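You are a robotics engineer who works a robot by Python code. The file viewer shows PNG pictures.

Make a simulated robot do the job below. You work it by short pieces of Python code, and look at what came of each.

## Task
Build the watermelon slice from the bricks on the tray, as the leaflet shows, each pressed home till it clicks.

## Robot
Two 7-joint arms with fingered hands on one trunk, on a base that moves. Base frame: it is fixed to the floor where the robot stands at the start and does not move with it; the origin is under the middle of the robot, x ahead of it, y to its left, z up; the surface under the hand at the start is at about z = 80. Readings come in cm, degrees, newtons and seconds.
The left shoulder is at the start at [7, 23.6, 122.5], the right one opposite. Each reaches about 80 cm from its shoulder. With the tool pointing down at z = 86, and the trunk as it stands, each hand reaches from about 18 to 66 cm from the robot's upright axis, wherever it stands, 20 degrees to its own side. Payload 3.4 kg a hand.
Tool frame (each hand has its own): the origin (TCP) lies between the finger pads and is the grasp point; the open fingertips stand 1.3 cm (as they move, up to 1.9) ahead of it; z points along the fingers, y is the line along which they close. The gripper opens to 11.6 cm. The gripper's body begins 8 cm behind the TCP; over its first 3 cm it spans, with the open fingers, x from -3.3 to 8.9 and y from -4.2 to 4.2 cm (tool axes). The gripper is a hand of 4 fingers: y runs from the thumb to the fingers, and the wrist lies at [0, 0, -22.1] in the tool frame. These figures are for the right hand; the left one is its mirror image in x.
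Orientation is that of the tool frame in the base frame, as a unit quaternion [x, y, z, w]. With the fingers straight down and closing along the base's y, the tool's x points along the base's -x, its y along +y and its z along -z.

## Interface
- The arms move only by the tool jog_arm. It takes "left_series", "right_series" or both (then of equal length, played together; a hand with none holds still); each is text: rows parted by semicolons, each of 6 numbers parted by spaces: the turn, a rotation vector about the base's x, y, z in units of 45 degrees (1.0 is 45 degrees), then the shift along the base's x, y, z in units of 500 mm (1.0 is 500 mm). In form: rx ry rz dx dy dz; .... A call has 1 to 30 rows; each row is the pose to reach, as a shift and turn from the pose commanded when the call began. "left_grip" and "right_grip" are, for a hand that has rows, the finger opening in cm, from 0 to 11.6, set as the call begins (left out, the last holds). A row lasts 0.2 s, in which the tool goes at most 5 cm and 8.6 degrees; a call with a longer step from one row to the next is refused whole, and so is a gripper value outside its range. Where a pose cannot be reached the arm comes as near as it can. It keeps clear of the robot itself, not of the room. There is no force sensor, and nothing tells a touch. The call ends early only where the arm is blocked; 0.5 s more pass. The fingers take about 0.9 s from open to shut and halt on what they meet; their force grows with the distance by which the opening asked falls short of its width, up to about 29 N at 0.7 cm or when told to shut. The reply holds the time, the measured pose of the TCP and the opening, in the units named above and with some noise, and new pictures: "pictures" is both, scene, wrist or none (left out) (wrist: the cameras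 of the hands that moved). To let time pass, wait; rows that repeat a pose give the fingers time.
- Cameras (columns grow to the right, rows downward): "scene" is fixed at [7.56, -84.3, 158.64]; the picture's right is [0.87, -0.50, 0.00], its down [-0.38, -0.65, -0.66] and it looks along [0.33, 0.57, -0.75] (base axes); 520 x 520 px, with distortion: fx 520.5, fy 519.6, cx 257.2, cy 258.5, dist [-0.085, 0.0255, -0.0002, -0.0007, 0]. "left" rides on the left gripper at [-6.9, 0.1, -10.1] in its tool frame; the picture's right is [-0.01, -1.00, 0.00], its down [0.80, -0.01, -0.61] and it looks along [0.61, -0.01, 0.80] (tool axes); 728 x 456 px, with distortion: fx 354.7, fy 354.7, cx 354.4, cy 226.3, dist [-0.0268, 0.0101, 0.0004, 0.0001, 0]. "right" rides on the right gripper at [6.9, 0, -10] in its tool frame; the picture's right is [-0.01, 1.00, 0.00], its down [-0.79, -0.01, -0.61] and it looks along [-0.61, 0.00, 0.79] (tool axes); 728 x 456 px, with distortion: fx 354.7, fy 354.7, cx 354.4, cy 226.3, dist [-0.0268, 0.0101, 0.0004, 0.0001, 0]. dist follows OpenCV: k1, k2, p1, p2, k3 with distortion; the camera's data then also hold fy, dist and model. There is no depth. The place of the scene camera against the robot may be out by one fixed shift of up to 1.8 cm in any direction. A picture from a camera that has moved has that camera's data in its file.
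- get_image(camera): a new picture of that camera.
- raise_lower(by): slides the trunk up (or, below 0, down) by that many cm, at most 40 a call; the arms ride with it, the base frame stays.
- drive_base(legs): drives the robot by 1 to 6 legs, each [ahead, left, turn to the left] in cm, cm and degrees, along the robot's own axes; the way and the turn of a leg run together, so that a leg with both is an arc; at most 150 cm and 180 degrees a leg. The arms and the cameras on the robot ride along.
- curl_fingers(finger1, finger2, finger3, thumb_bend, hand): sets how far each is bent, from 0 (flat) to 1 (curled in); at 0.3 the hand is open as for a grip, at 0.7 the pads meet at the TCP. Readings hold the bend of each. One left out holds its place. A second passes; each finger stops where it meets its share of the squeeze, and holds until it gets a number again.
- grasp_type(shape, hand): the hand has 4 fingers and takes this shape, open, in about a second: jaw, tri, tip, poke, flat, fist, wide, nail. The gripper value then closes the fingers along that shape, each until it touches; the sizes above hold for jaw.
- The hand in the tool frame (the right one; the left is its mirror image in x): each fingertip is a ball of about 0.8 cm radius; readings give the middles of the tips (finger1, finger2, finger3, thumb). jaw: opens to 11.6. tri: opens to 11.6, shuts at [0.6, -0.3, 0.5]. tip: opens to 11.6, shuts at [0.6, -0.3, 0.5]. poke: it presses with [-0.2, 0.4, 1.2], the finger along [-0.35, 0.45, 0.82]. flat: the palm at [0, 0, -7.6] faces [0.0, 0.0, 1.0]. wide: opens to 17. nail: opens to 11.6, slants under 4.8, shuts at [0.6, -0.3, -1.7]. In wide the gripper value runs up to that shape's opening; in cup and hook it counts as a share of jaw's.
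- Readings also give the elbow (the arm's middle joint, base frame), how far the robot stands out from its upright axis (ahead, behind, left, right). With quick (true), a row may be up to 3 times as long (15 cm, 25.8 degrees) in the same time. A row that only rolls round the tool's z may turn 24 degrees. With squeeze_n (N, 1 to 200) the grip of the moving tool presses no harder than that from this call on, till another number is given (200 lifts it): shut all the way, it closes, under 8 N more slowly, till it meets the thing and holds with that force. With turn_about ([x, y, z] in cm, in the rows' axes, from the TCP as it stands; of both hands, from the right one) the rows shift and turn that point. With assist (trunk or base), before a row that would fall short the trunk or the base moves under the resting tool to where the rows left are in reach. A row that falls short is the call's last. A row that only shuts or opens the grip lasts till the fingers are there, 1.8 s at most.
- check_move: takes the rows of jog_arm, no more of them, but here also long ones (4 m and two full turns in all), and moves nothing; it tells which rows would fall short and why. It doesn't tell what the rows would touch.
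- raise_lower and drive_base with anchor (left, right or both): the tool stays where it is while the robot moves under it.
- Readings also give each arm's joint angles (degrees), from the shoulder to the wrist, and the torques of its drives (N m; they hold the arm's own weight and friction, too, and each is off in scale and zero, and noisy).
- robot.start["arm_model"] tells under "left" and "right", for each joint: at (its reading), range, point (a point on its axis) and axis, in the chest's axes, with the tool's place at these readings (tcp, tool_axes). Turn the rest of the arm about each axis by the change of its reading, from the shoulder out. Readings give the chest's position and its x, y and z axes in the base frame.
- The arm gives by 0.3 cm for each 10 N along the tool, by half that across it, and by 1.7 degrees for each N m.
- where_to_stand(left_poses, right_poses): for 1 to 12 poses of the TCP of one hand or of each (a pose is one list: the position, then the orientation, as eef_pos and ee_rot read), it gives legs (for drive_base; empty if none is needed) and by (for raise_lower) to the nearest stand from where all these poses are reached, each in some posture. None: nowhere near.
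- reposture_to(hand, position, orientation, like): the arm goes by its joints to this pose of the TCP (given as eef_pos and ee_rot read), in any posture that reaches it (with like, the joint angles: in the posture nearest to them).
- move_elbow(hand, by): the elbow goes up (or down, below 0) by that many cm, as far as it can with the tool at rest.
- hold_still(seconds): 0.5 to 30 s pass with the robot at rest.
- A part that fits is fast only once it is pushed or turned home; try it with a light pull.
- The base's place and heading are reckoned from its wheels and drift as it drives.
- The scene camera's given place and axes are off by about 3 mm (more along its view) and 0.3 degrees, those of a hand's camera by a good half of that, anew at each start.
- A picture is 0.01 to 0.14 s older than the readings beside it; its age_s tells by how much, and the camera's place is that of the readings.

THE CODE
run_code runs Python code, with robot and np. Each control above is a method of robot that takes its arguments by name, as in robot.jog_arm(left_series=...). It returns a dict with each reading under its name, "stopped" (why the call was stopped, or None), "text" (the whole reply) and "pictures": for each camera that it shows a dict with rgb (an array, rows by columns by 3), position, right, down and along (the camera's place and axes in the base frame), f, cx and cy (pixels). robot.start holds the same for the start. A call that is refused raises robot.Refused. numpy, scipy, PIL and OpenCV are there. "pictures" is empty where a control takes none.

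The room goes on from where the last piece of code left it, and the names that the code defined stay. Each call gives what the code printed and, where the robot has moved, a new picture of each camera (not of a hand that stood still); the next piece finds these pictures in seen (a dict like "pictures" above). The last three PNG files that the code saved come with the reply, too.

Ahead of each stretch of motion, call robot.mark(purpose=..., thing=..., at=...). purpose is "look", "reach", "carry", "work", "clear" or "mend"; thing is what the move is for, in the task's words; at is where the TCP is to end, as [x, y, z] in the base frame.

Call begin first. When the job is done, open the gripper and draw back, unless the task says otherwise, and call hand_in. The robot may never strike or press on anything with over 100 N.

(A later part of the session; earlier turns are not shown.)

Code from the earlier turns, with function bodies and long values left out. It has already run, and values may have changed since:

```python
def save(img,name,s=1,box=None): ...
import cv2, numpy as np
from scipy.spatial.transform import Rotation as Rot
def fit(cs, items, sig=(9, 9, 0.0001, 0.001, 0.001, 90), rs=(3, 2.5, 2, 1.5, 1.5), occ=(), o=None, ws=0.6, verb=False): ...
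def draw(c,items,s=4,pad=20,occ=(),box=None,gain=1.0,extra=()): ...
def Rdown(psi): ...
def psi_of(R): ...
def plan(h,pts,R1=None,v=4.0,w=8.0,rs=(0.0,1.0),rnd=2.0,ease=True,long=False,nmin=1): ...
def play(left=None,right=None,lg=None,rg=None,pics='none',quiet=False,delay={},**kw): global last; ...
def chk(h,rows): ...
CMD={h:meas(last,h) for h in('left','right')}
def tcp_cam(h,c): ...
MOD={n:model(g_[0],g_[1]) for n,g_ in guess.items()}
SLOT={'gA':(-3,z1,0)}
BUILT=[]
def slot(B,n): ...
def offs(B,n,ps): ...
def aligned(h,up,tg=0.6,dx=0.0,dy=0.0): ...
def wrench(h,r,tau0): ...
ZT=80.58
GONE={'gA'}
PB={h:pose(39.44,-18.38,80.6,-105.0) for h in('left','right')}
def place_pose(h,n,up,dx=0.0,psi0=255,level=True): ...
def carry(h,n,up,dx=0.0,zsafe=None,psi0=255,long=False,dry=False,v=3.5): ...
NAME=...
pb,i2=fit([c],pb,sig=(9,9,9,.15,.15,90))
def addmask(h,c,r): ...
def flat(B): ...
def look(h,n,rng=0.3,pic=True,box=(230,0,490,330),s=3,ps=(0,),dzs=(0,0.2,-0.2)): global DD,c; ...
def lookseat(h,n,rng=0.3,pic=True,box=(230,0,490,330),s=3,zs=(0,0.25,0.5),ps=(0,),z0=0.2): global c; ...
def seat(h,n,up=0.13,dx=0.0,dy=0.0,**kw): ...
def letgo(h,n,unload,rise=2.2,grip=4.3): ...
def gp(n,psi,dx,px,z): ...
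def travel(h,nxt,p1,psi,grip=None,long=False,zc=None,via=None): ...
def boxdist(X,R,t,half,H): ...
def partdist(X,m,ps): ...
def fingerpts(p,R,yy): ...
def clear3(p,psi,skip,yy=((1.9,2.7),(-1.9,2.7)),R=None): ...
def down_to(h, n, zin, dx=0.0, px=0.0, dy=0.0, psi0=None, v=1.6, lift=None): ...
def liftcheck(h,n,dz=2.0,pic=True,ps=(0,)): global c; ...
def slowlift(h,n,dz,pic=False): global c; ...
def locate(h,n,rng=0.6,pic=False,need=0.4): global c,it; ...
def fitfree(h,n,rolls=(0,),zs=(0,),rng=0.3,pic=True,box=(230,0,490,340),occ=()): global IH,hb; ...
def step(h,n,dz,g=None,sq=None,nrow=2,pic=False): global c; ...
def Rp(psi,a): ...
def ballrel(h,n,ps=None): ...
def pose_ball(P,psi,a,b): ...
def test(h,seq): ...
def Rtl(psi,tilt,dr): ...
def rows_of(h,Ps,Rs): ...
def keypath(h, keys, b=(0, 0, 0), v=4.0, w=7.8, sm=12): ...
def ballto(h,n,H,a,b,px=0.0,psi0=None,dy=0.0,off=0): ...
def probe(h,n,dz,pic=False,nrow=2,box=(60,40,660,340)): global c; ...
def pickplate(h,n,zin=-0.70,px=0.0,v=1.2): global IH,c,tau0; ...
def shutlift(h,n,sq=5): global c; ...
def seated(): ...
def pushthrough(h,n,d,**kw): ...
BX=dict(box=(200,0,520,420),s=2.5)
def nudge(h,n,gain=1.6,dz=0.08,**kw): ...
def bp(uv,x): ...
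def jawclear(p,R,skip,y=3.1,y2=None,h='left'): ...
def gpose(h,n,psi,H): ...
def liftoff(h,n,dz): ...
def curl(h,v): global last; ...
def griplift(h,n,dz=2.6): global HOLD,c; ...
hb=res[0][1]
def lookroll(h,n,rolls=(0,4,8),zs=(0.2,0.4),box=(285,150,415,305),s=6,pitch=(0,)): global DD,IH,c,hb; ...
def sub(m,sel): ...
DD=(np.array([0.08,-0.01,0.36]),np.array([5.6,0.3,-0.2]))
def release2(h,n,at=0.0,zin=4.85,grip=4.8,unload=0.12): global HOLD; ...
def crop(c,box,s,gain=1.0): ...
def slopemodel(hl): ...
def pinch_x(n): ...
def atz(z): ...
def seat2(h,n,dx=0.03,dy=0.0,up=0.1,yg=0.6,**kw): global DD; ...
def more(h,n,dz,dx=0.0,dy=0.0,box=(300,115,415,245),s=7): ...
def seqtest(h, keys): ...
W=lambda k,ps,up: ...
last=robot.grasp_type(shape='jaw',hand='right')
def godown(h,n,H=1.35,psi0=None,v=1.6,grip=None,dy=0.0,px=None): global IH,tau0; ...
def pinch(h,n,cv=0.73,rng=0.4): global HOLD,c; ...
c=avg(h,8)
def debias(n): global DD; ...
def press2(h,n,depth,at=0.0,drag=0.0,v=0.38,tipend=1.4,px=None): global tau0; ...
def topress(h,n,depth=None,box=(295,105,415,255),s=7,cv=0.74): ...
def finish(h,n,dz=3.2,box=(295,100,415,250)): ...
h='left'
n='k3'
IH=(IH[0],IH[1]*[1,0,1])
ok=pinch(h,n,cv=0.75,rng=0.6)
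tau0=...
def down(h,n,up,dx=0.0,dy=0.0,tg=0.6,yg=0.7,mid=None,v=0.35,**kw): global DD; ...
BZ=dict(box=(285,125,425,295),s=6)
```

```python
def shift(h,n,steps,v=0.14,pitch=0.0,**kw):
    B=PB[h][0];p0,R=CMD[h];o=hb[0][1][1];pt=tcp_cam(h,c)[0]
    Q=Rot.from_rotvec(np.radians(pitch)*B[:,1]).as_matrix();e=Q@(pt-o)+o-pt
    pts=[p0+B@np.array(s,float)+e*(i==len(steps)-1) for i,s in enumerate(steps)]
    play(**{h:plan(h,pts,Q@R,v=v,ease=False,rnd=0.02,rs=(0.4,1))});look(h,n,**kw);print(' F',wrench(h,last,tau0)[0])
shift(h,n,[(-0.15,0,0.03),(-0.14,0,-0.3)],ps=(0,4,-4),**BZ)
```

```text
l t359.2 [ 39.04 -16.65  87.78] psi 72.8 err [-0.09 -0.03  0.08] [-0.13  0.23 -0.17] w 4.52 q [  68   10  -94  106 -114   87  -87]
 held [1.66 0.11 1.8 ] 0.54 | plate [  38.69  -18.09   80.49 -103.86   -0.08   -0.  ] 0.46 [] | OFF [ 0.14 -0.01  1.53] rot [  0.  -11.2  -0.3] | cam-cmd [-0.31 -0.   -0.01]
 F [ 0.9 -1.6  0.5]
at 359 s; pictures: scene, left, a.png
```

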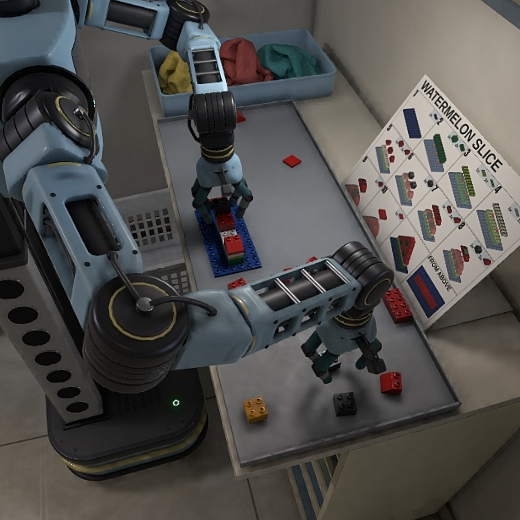

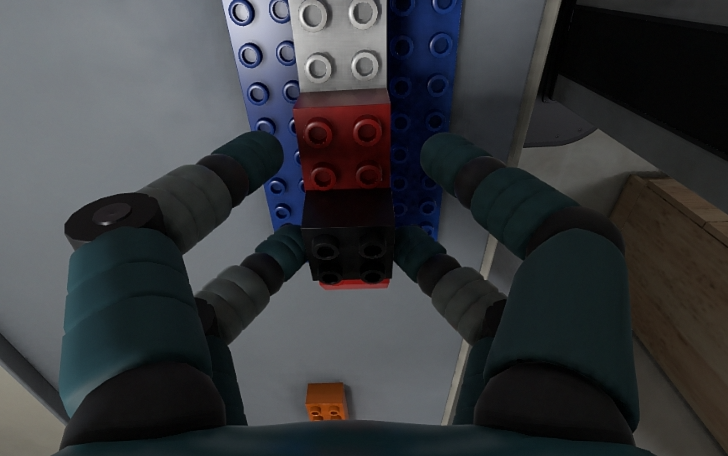

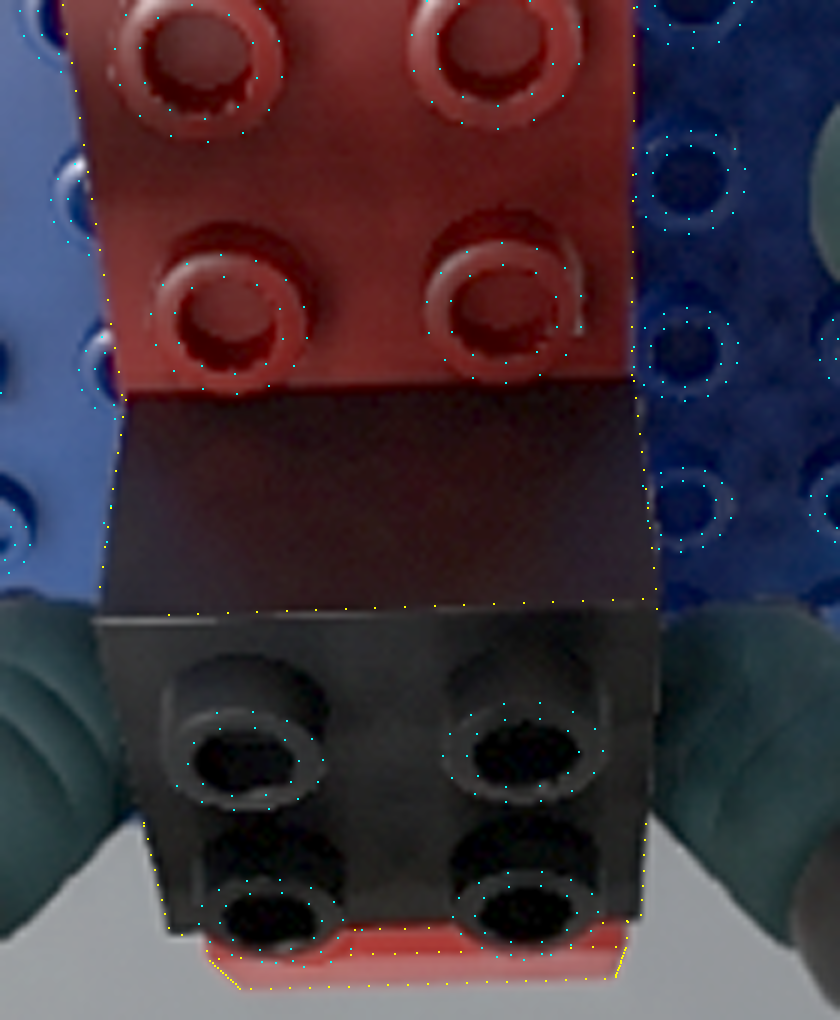

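```python
def unbias(k=0.117):
    # dark parts are fitted about 1.2 mm too far along the camera ray
    global DD,hb
    v=hb[0][1][1]+[0,0,1.0]-c['position'];v/=np.linalg.norm(v)
    DD=(DD[0]-k*v@PB[h][0],DD[1]);print('  unbiased',DD[0].round(2),DD[1].round(1))
unbias()
DD0=DD;DD=(DD[0],DD[1]+[0,3.0,0])
p1,R1=aligned(h,2.25,tg=1.0,dx=0.05)
robot.mark(purpose='mend',thing=NAME[n],at=p1.round(1).tolist())
play(**{h:plan(h,[CMD[h][0]+[0,0,0.45],p1],R1,v=0.25,w=2.5,rs=(0.35,1),ease=False,rnd=0.1,nmin=5)});tau0=last[h+'_joint torques']
look(h,n,ps=(0,3,-3),**BZ);unbias()
```

```text
unbiased [ 0.21 -0.01  1.62] [  0.  -11.2  -0.3]
l t360.7 [ 39.   -16.68  88.21] psi 73.0 err [-0.14  0.03  0.13] [-0.2   0.35 -0.17] w 4.52 q [  70    3  -95   99 -110   94  -86]
 held [1.79 0.1  1.87] 0.63 | plate [  38.82  -18.13   80.6  -103.79   -0.28    0.13] 0.42 [] | OFF [-0.19 -0.    2.1 ] rot [-0.   3.6 -0.2] | cam-cmd [-0.2   0.01  0.08]
  unbiased [-0.1  -0.01  2.18] [-0.   3.6 -0.2]
at 361 s; pictures: scene, left, a.png
```

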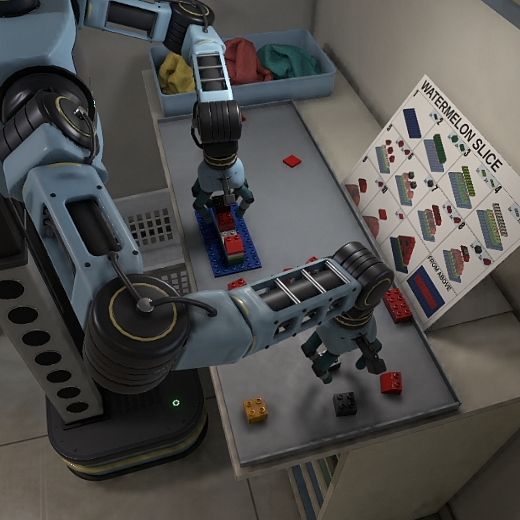

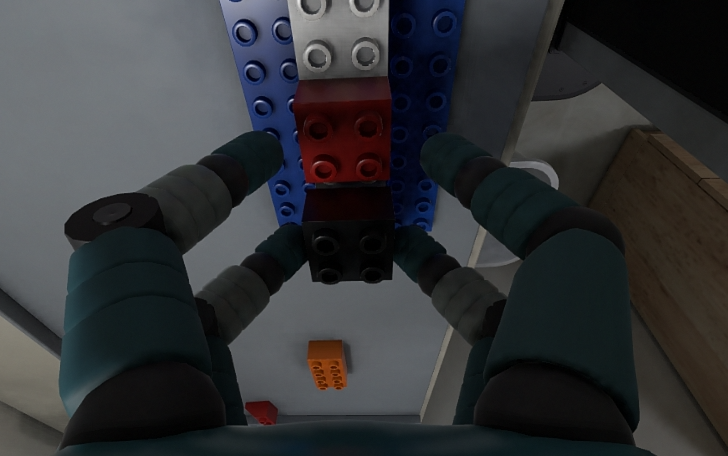

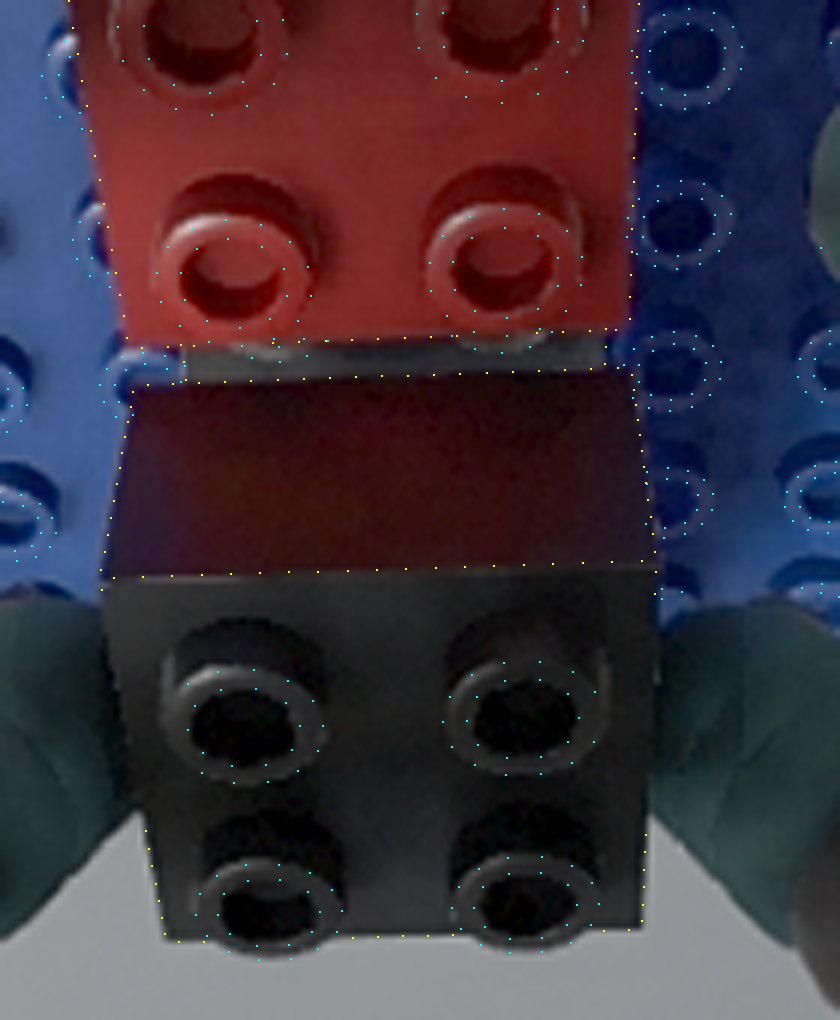

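```python
d=np.array([0.0,0,1.92])-DD[0]
robot.mark(purpose='carry',thing=NAME[n],at=(CMD[h][0]-[0,0,1.8]).round(1).tolist())
shift(h,n,[d*[0.7,1,0.4],d],ps=(0,3,-3),**BZ);unbias()
```

```text
l t361.8 [ 39.02 -16.93  87.83] psi 73.0 err [-0.1  -0.12  0.  ] [-0.36  0.37 -0.17] w 4.52 q [  70    3  -95   99 -111   94  -86]
 held [1.82 0.1  1.89] 0.56 | plate [  38.72  -18.09   80.64 -103.79   -0.3     0.01] 0.43 [] | OFF [-0.11  0.01  1.77] rot [-0.1  3.8 -0.1] | cam-cmd [-0.28  0.05  0.07]
 F [-0.3  1.   0. ]
  unbiased [-0.03  0.    1.85] [-0.1  3.8 -0.1]
at 362 s; pictures: scene, left, a.png
```

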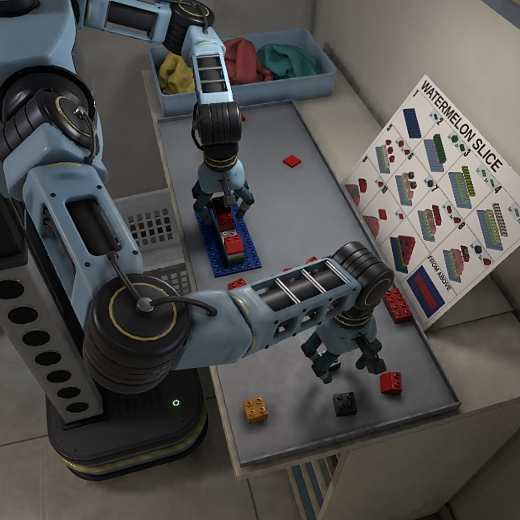

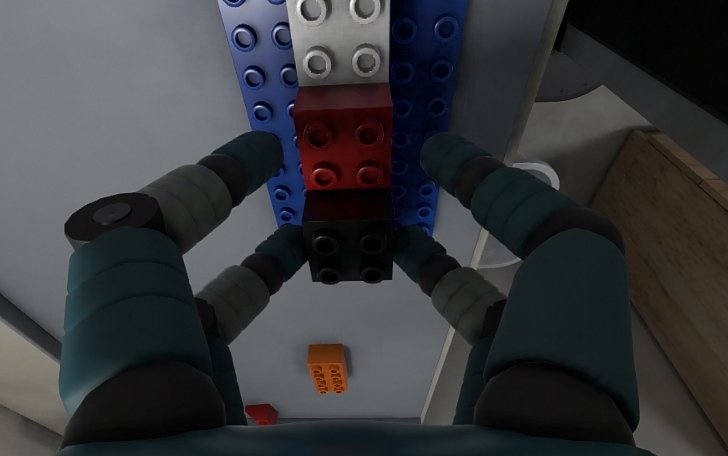

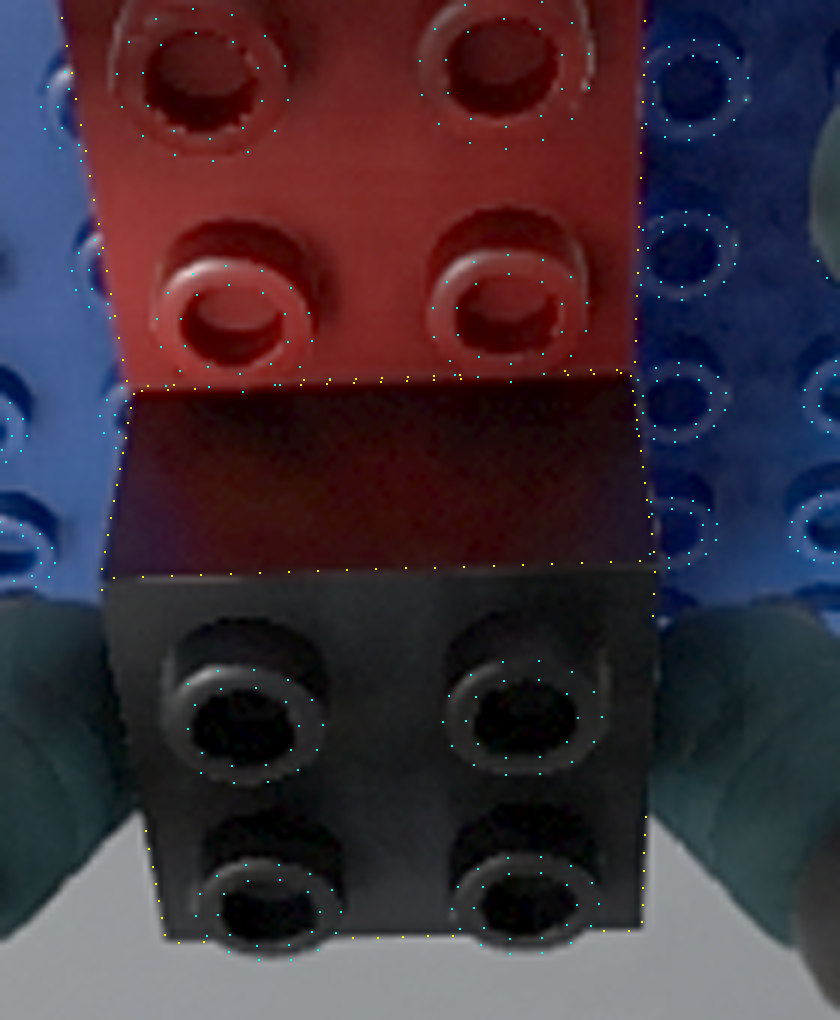

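```python
rows=np.array([np.r_[0,0,0,PB[h][0]@np.array(s)/50] for s in((0.09,0,0),(0.09,0,0),(0.09,0,-0.12),(0.08,0,-0.26),(0.06,0,-0.4))])
play(**{h:rows});look(h,n,ps=(0,3,-3),**BZ);unbias();print(wrench(h,last,tau0)[0])
```

```text
l t363.1 [ 39.15 -16.96  87.54] psi 73.0 err [ 0.04 -0.09  0.11] [-0.36  0.37 -0.17] w 4.52 q [  70    3  -96   98 -111   93  -87]
 held [1.79 0.1  1.86] 0.6 | plate [  38.89  -18.03   80.67 -103.79   -0.27    0.03] 0.43 [] | OFF [-0.08  0.05  1.48] rot [ 0.  4. -0.] | cam-cmd [-0.05  0.16  0.18]
  unbiased [0.01 0.05 1.56] [ 0.  4. -0.]
[-0.7  0.6  1.8]
at 363 s; pictures: scene, left, a.png
```

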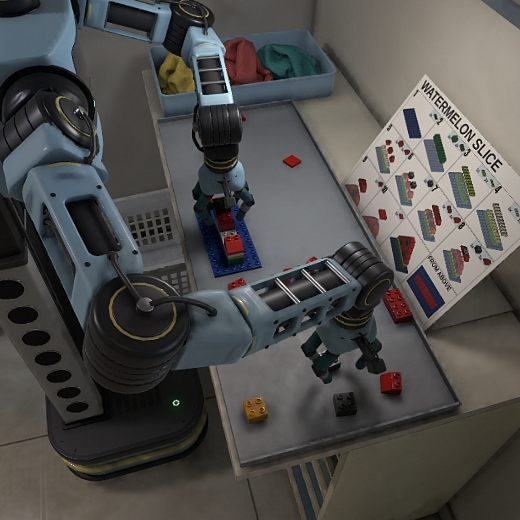

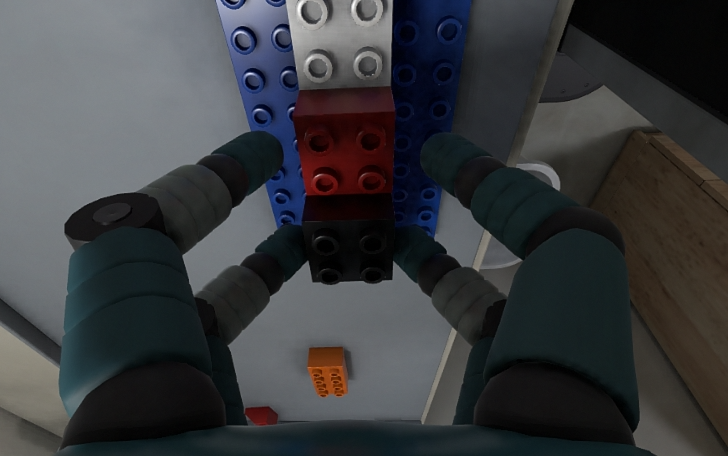

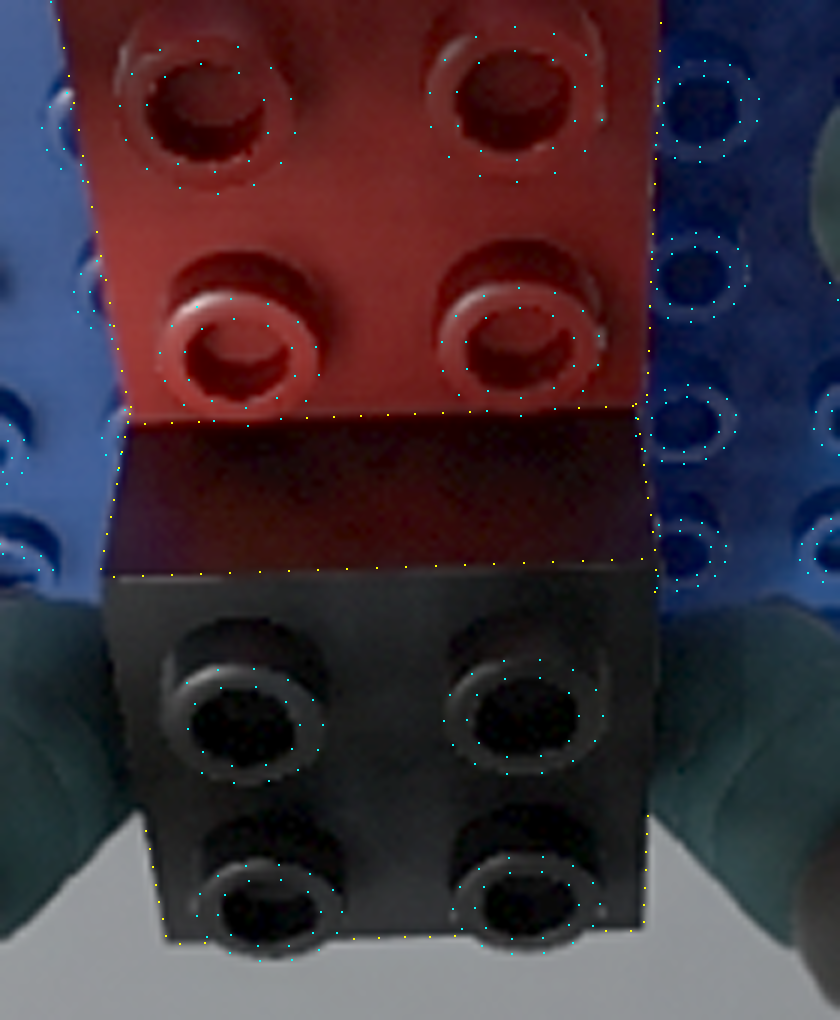

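```python
p1,R=aligned(h,1.2,tg=0.95,dx=0.0);p2,_=aligned(h,0.68,tg=0.95,dx=0.0)
play(**{h:plan(h,[p1,p2],R,v=0.22,w=1.6,ease=False,rnd=0.1,rs=(0,0.6))});look(h,n,ps=(0,3,-3),**BZ);unbias();print(wrench(h,last,tau0)[0])
```

```text
l t364.4 [ 39.15 -16.71  86.68] psi 73.0 err [0.06 0.04 0.  ] [ 0.08  0.49 -0.27] w 4.52 q [  68    6  -96  101 -112   90  -87]
 held [1.76 0.09 1.85] 0.58 | plate [  38.87  -18.14   80.54 -103.78   -0.16    0.03] 0.42 [] | OFF [-0.09 -0.03  0.5 ] rot [-0.5 -0.1 -0. ] | cam-cmd [-0.09  0.07 -0.06]
  unbiased [-0.01 -0.03  0.59] [-0.5 -0.1 -0. ]
[-0.2 -0.2  1.4]
at 364 s; pictures: scene, left, a.png
```

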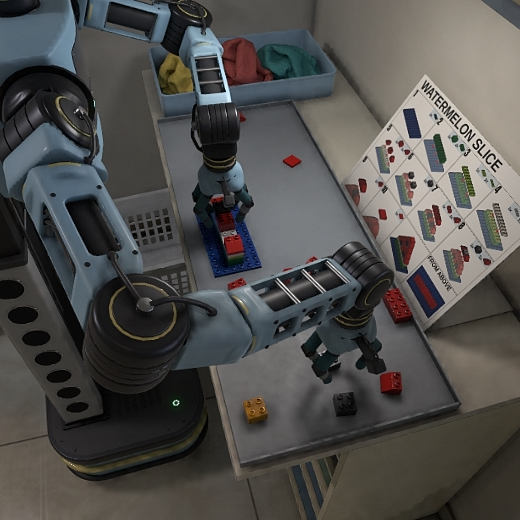

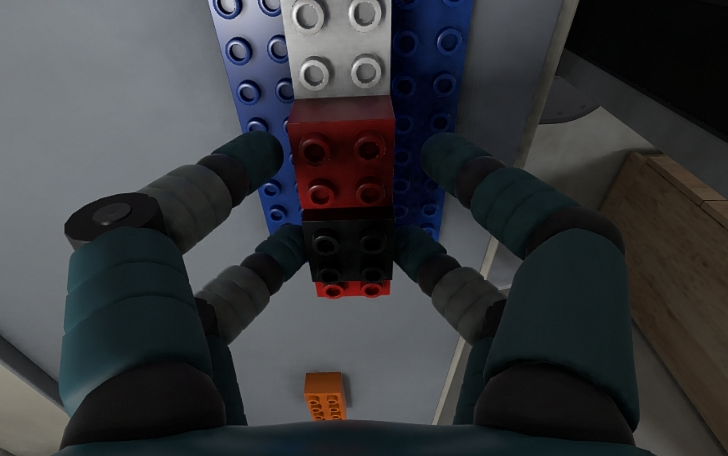

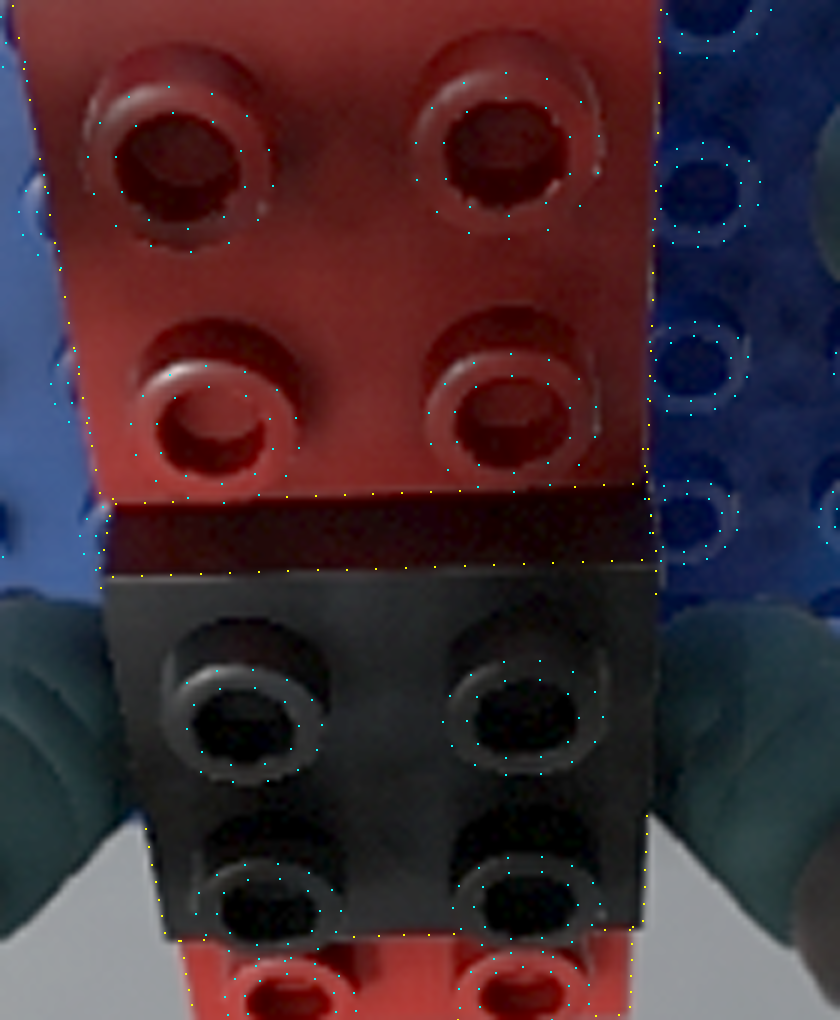

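```python
seat2(h,n,dx=0.0,dy=0.0,up=0.15,**BZ);a=atz(0.38)
if np.abs(a).max()<0.05: topress(h,n)
```

```text
l t365.2 [ 39.14 -16.74  86.32] psi 73.1 err [0.03 0.03 0.08] [-0.15  0.17 -0.24] w 4.52 q [  68    6  -96  101 -113   89  -87]
 held [1.74 0.09 1.74] 0.58 | plate [  38.79  -17.98   80.57 -103.88   -0.19    0.01] 0.42 [] | OFF [-0.04  0.01  0.29] rot [-0.1 -0.1  0.2] | cam-cmd [-0.17  0.22  0.09]
 F [0.2 1.7 4.8] at contact height [0.039 0.006]
l t368.1 [ 39.17 -17.08  89.47] psi 73.0 err [ 0.02 -0.07 -0.11] [-0.16  0.02 -0.32] w 4.73 q [  70    8  -93  105 -110   90  -87]
  curl 0.74 [[1.94, 1.22, 0.3], [1.94, -1.03, 0.36]] None
   0.66 [array([-0.11, -0.  ,  0.2 ]), array([-0.39,  0.45,  0.13])]
   0.66 [array([-0.11, -0.  ,  0.2 ]), array([-0.38,  0.45,  0.22])]
  in tool [ 2.26 -0.04  4.98] plate 0.44 cam-cmd [-0.28 -0.09 -0.  ]
  before press [ 0.009 -0.002]
l t371.1 [ 39.15 -17.06  88.06] psi 73.1 err [ 0.01 -0.09  0.84] [ 0.14 -0.18 -0.26] w 4.92 q [  69    8  -94  103 -112   88  -87]
 F [ 2.1  1.1 19.7] [[1.87, 0.65, 0.02], [1.89, -0.63, 0.06]] None
   0.64 [array([ 0.18,  0.01, -0.12]), array([-0.14, -4.02, -0.44])]
   0.64 [array([ 0.19,  0.01, -0.11]), array([-0.14, -4.2 , -0.45])]
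   0.64 [array([ 0.17,  0.01, -0.12]), array([-0.16, -3.98, -0.42])]
  in tool [1.88 0.02 3.75] plate 0.43 cam-cmd [-0.35  0.02  0.78]
at 371 s; pictures: scene, left, a.png
```

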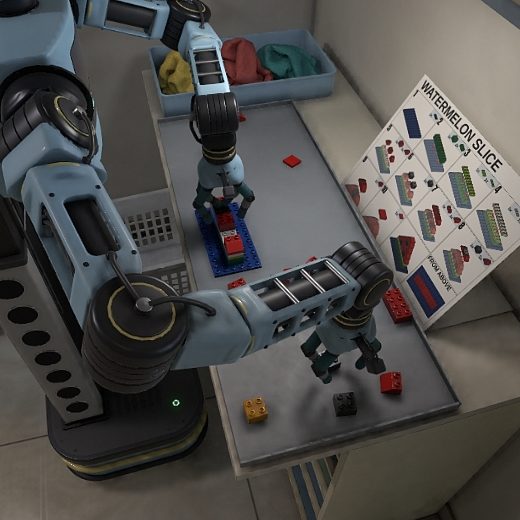

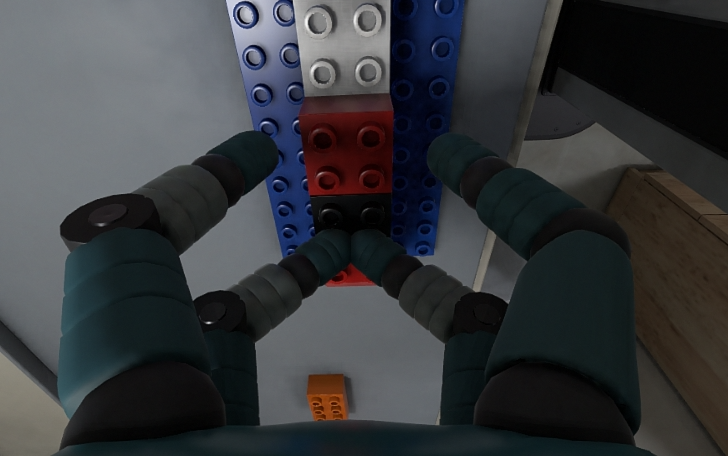

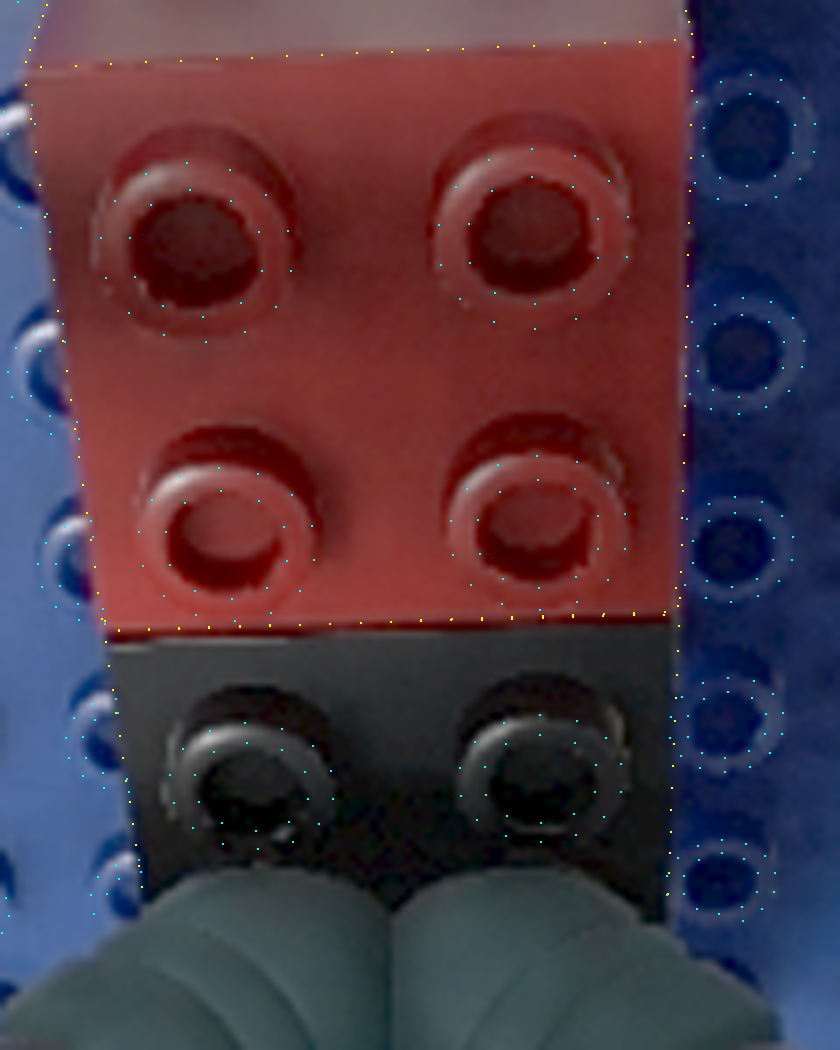

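```python
cA=c
more(h,n,0.25,0.08,0.0,box=(295,105,415,255))
def prof(c,x0=335,x1=360,y0=188,y1=204): return c['rgb'][y0:y1,x0:x1].mean(1).round(0).astype(int)
print(np.c_[prof(cA),prof(c)])
```

```text
l t371.8 [ 39.17 -17.09  87.98] psi 73.0 err [ 0.05 -0.05  1.01] [ 0.18 -0.44 -0.32] w 4.92 q [  69    8  -94  103 -112   88  -87]
 F [ 4.3  3.2 26.1] [[1.93, 0.6, -0.08], [1.94, -0.56, 0.13]] None
   0.62 [array([ 0.17,  0.  , -0.12]), array([-0.2 , -3.95, -0.11])]
   0.61 [array([ 0.17,  0.  , -0.12]), array([-0.18, -3.95, -0.09])]
   0.61 [array([ 0.17,  0.  , -0.13]), array([-0.12, -4.01, -0.12])]
  in tool [ 1.88 -0.11  3.66] plate 0.44 cam-cmd [-0.22  0.2   0.94]
[[92 16 14 82 13 12]
 [93 16 14 85 14 12]
 [94 16 14 88 15 13]
 [93 17 15 88 14 13]
 [91 19 18 88 14 13]
 [76 19 18 87 15 13]
 [37  3  3 83 18 17]
 [26 13 13 60 12 12]
 [18 15 16 22  0  0]
 [15 15 15 26 18 19]
 [14 14 15 13 13 13]
 [13 13 14 12 12 13]
 [12 12 13 11 12 13]
 [11 12 13 10 11 12]
 [10 11 12 10 11 12]
 [ 9 10 11 10 10 11]]
at 372 s; pictures: scene, a.png
```

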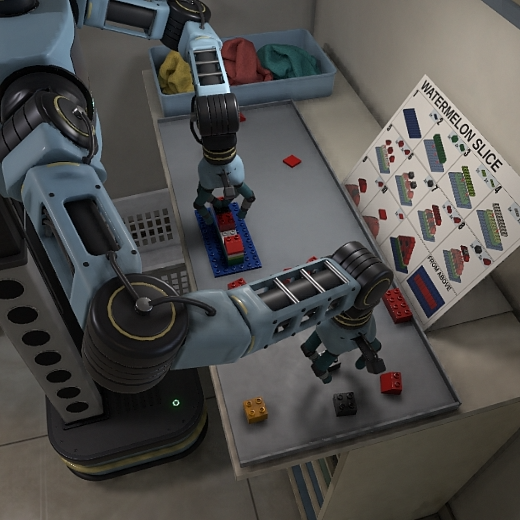

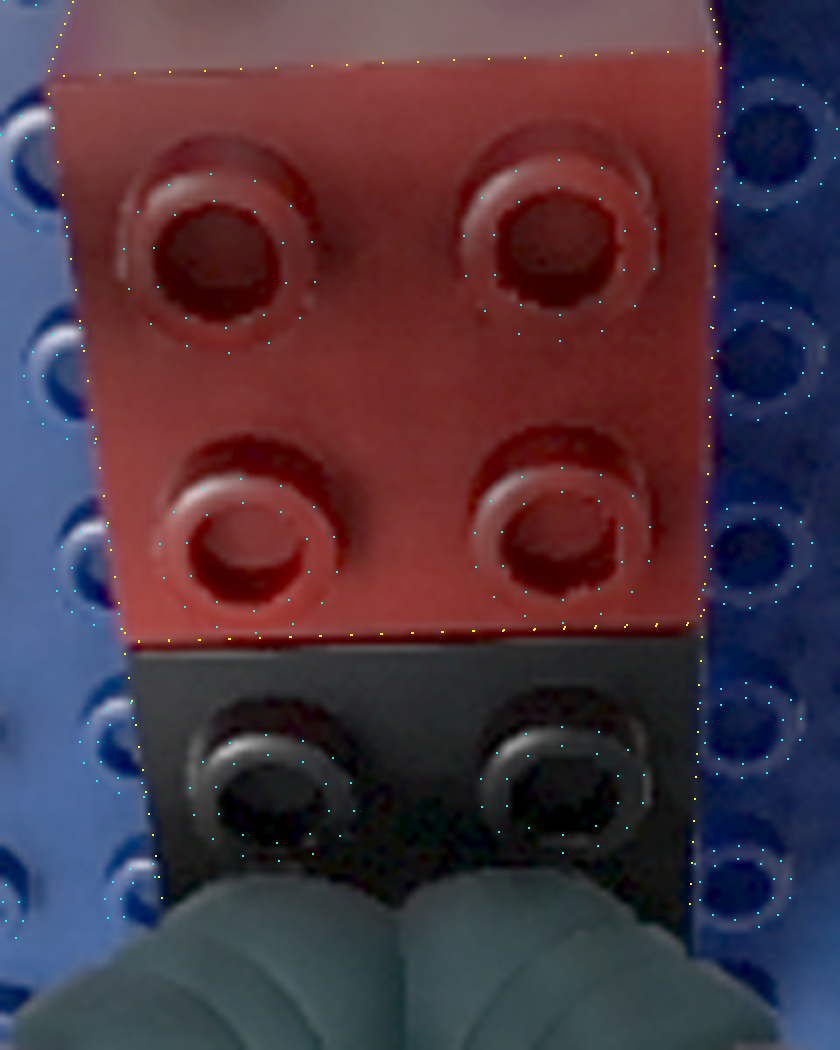

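```python
ok=finish(h,n)
if ok:
    n='s7';R=Rdown(175.5);travel(h,n,gpose(h,n,175.5,6.0)-R@[0,2.6,0],175.5,grip=4.4,zc=92)
    locate(h,n,rng=0.8,need=0.3);cL=c;print(jawclear(gpose(h,n,175.5,1.33)-R@[0,2.6,0],R,n,y=5.4,y2=3.0,h=h))
```

```text
0.59 [array([-0.15, -0.02, -0.08]), array([-0.9 ,  3.02,  0.15])]
   0.59 [array([-0.15, -0.02, -0.08]), array([-0.91,  3.09,  0.14])]
   0.58 [array([-0.15, -0.03, -0.08]), array([-0.96,  3.1 ,  0.17])]
  in tool [ 2.25 -0.02  5.94] plate 0.45 cam-cmd [-0.1   0.09  0.22]
CHECK
at 373 s; pictures: scene, left, a.png
```

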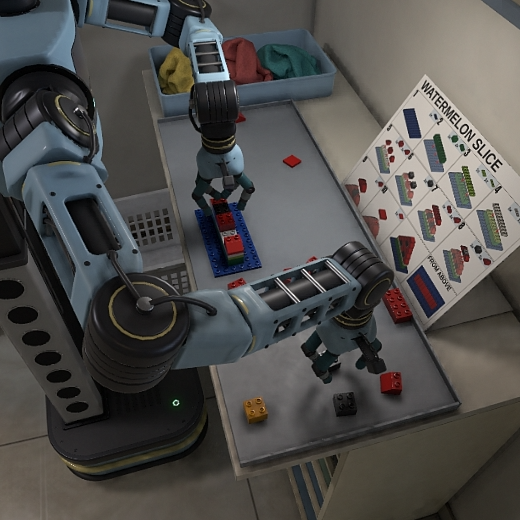

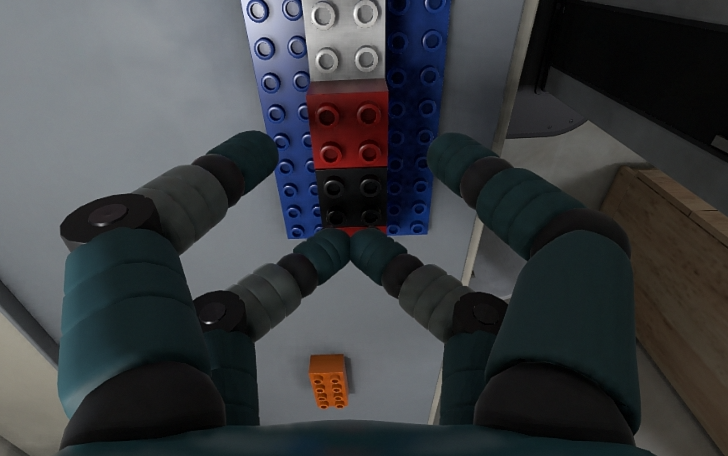

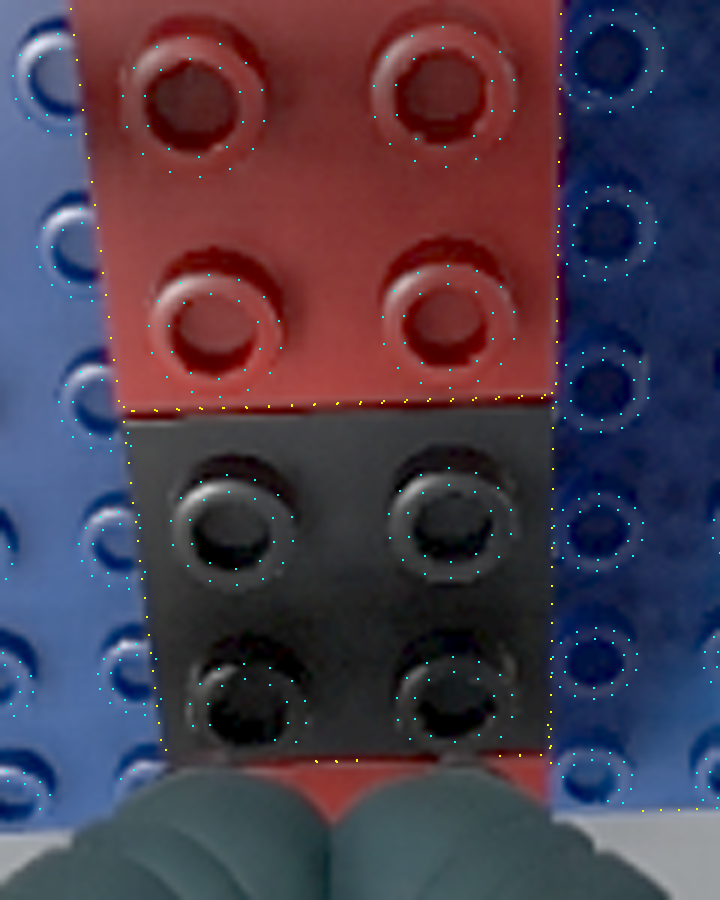

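```python
def nominal(h,n,box=(295,130,415,250),s=7):
    occ=[(MOD[k],slot(PB[h],k)) for k in BUILT if k!=n]
    out=[]
    for z in(0,0.1):
        R_,t_=slot(PB[h],n);b,i1=fit([c],[(MOD[n],(R_,t_+[0,0,z]))],sig=(.01,.01,1,.01,.01,2),rs=(2,1.5,1.5,1.2),occ=occ);out.append((i1['good'],offs(PB[h],n,b[0][1])[0].round(3)))
    print(' level fit',out);save(draw(c,pb+[(MOD[n],slot(PB[h],n))],s=s,box=box,gain=2.0),'b.png');return out
o=nominal(h,n)
```

```text
level fit [(0.57, array([ 0.   ,  0.003, -0.066])), (0.56, array([ 0.   ,  0.003, -0.065]))]
at 373 s; pictures: b.png
```

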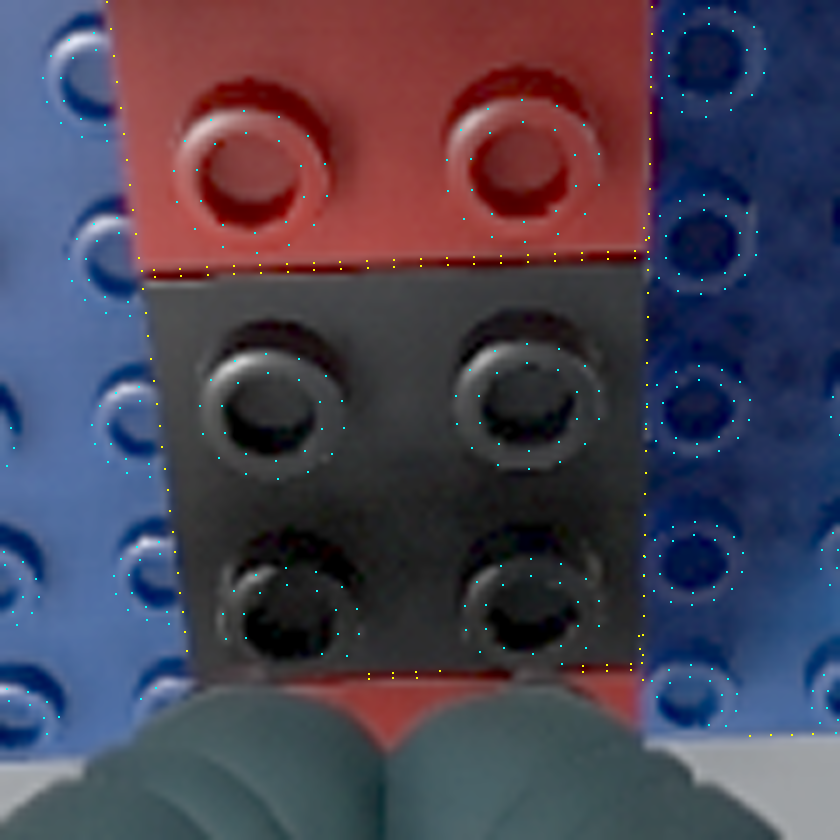

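```python
BUILT.append('k3');GONE.add('k3')
n='s7';R=Rdown(175.5);travel(h,n,gpose(h,n,175.5,6.0)-R@[0,2.6,0],175.5,grip=4.4,zc=92)
locate(h,n,rng=0.8,need=0.3);cL=c;print(jawclear(gpose(h,n,175.5,1.33)-R@[0,2.6,0],R,n,y=5.4,y2=3.0,h=h))
h='right';n='k1';locate(h,n,need=0.3)
godown(h,n,H=1.38);ok=pinch(h,n);print(ok)
```

```text
l t376.5 [63.05 15.77 87.05] psi 175.4 err [-0.02 -0.1  -0.03] [-0.24 -0.33 -0.09] w 4.29 q [  62   61  -77   95 -105   79  -47]
s7 [61.46 18.71 80.48 -3.97] 0.7 in tool [1.72 2.43 6.53] cam-cmd [-0.12  0.29 -0.05]
[(1.1, 'bin'), (9.0, 'or'), (0.7, 'bin'), (8.5, 'bin')]
k1 [ 40.09 -52.74  80.55  -5.66] 0.7 in tool [-2.65  0.21  5.15] cam-cmd [ 0.15 -0.16  0.22]
 clear [(5.8, 'k2'), (6.3, 's6'), (2.1, 'k2'), (3.3, 's6')]
r t377.5 [ 39.85 -54.57  82.34] psi 264.6 err [ 0.09 -0.1   0.13] [ 0.34 -0.14 -0.01] w 4.42 q [  33   75  -56   97 -106   71   12]
k1 [ 39.99 -52.79  80.46  -5.78] 0.63 in tool [-1.74 -0.09  1.78] cam-cmd [-0.01 -0.04  0.03]
  [[-2.97, 0.18, 1.22], [2.91, 0.15, 1.19]]
  curl 0.73 [[-1.92, 2.17, 0.48], [-1.82, -2.15, 0.45]] None
 held [ 39.95 -52.77  80.45  -5.61  -0.1   -0.15] 0.65 in tool [-1.76 -0.05  1.83] [179.9   0.4 -89.8]
True
at 379 s; pictures: scene, right, left, a.png
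```

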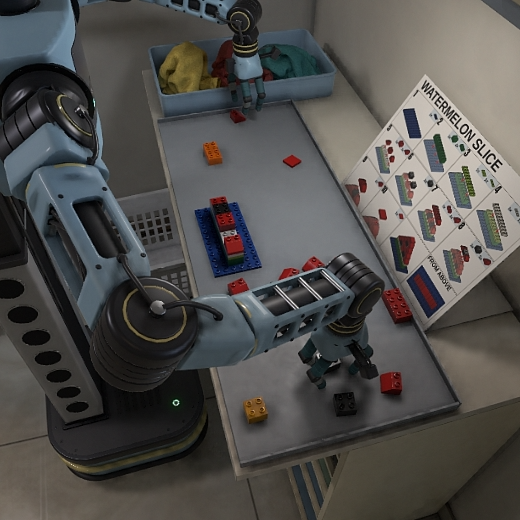

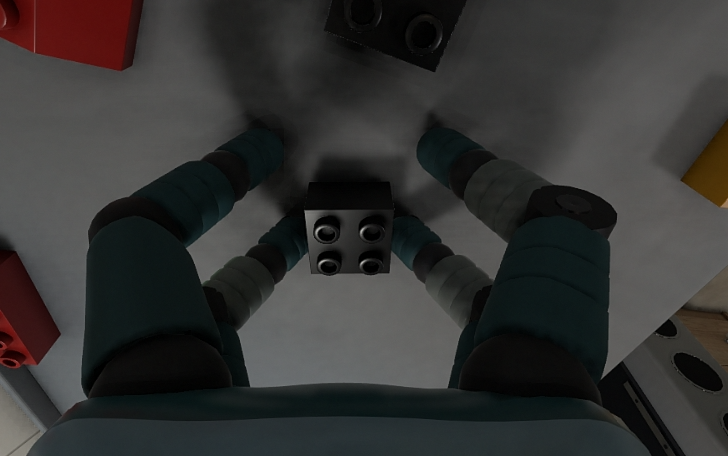

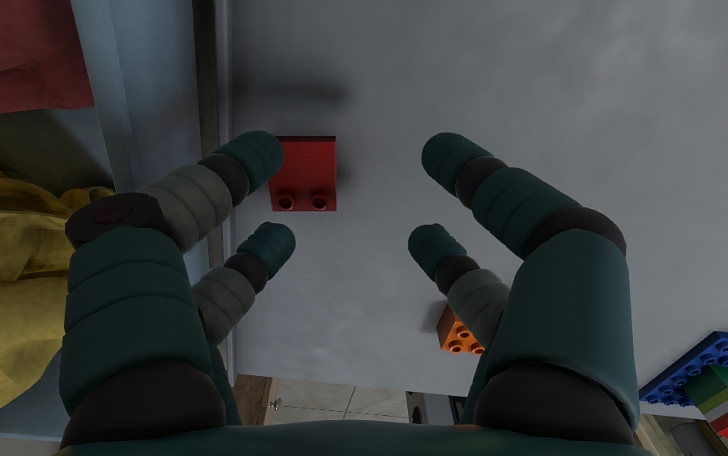

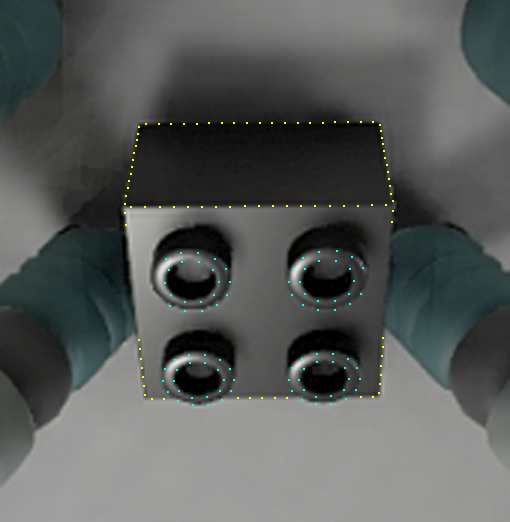

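```python
def carry2(h,n,up,dx=0.0,psi0=255,pitch=0.0,v=3.5,dry=False,long=False,zs=None):
    p1,R1_=place_pose(h,n,up,dx,psi0);p0=CMD[h][0]
    if pitch:
        Q=Rot.from_rotvec(np.radians(pitch)*PB[h][0][:,1]).as_matrix();p1=p1+R1_@IH[1]-Q@R1_@IH[1];R1_=Q@R1_
    top=max([0.64]+[SLOT[k][1]+MOD[k]['H'] for k in BUILT])+0.45
    zs=zs or max(ZT+top+IH[1][2]+1.3,p0[2]+4.0,p1[2]+1.3)
    d=p1-p0;d[2]=0;D=np.linalg.norm(d);u=d/D
    pts=[np.r_[p0[:2],p0[2]+3.2],np.r_[(p0+u*min(7,D/3.5))[:2],zs+0.3],np.r_[(p1-u*1.2)[:2],zs+0.3],np.r_[p1[:2],zs-0.7],p1]
    L=np.cumsum(np.linalg.norm(np.diff([p0]+pts,axis=0),axis=1))
    rows=plan(h,pts,R1_,rs=(2.5/L[-1],L[-3]/L[-1]),v=v,rnd=1.6,long=long)
    t=chk(h,rows).split('\n')[0]
    if dry or 'every row' not in t: print('NOT MOVED',len(rows),t,p1,psi_of(R1_));return False
    robot.mark(purpose='carry',thing=NAME[n],at=p1.round(1).tolist());play(**{h:rows});return True
if carry2(h,n,2.85,dx=-0.08,pitch=3.3):
    tau0=last[h+'_joint torques'];look(h,n,rng=0.6,ps=(0,3,-3),**BX);unbias(0.08)
```

```text
r t381.8 [ 37.64 -22.94  88.99] psi 256.4 err [ 0.01 -0.09  0.11] [ 0.01 -0.33  0.17] w 4.56 q [  41   47  -66  132 -123   96   76]
 held [-1.78 -0.04  1.86] 0.55 | plate [  38.84  -18.28   80.59 -104.04   -0.14    0.19] 0.49 [] | OFF [-0.24 -0.08  2.8 ] rot [-0.2  4.2  0.3] | cam-cmd [-0.08 -0.08  0.1 ]
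  unbiased [-0.19 -0.08  2.86] [-0.2  4.2  0.3]
at 382 s; pictures: scene, right, a.png
```

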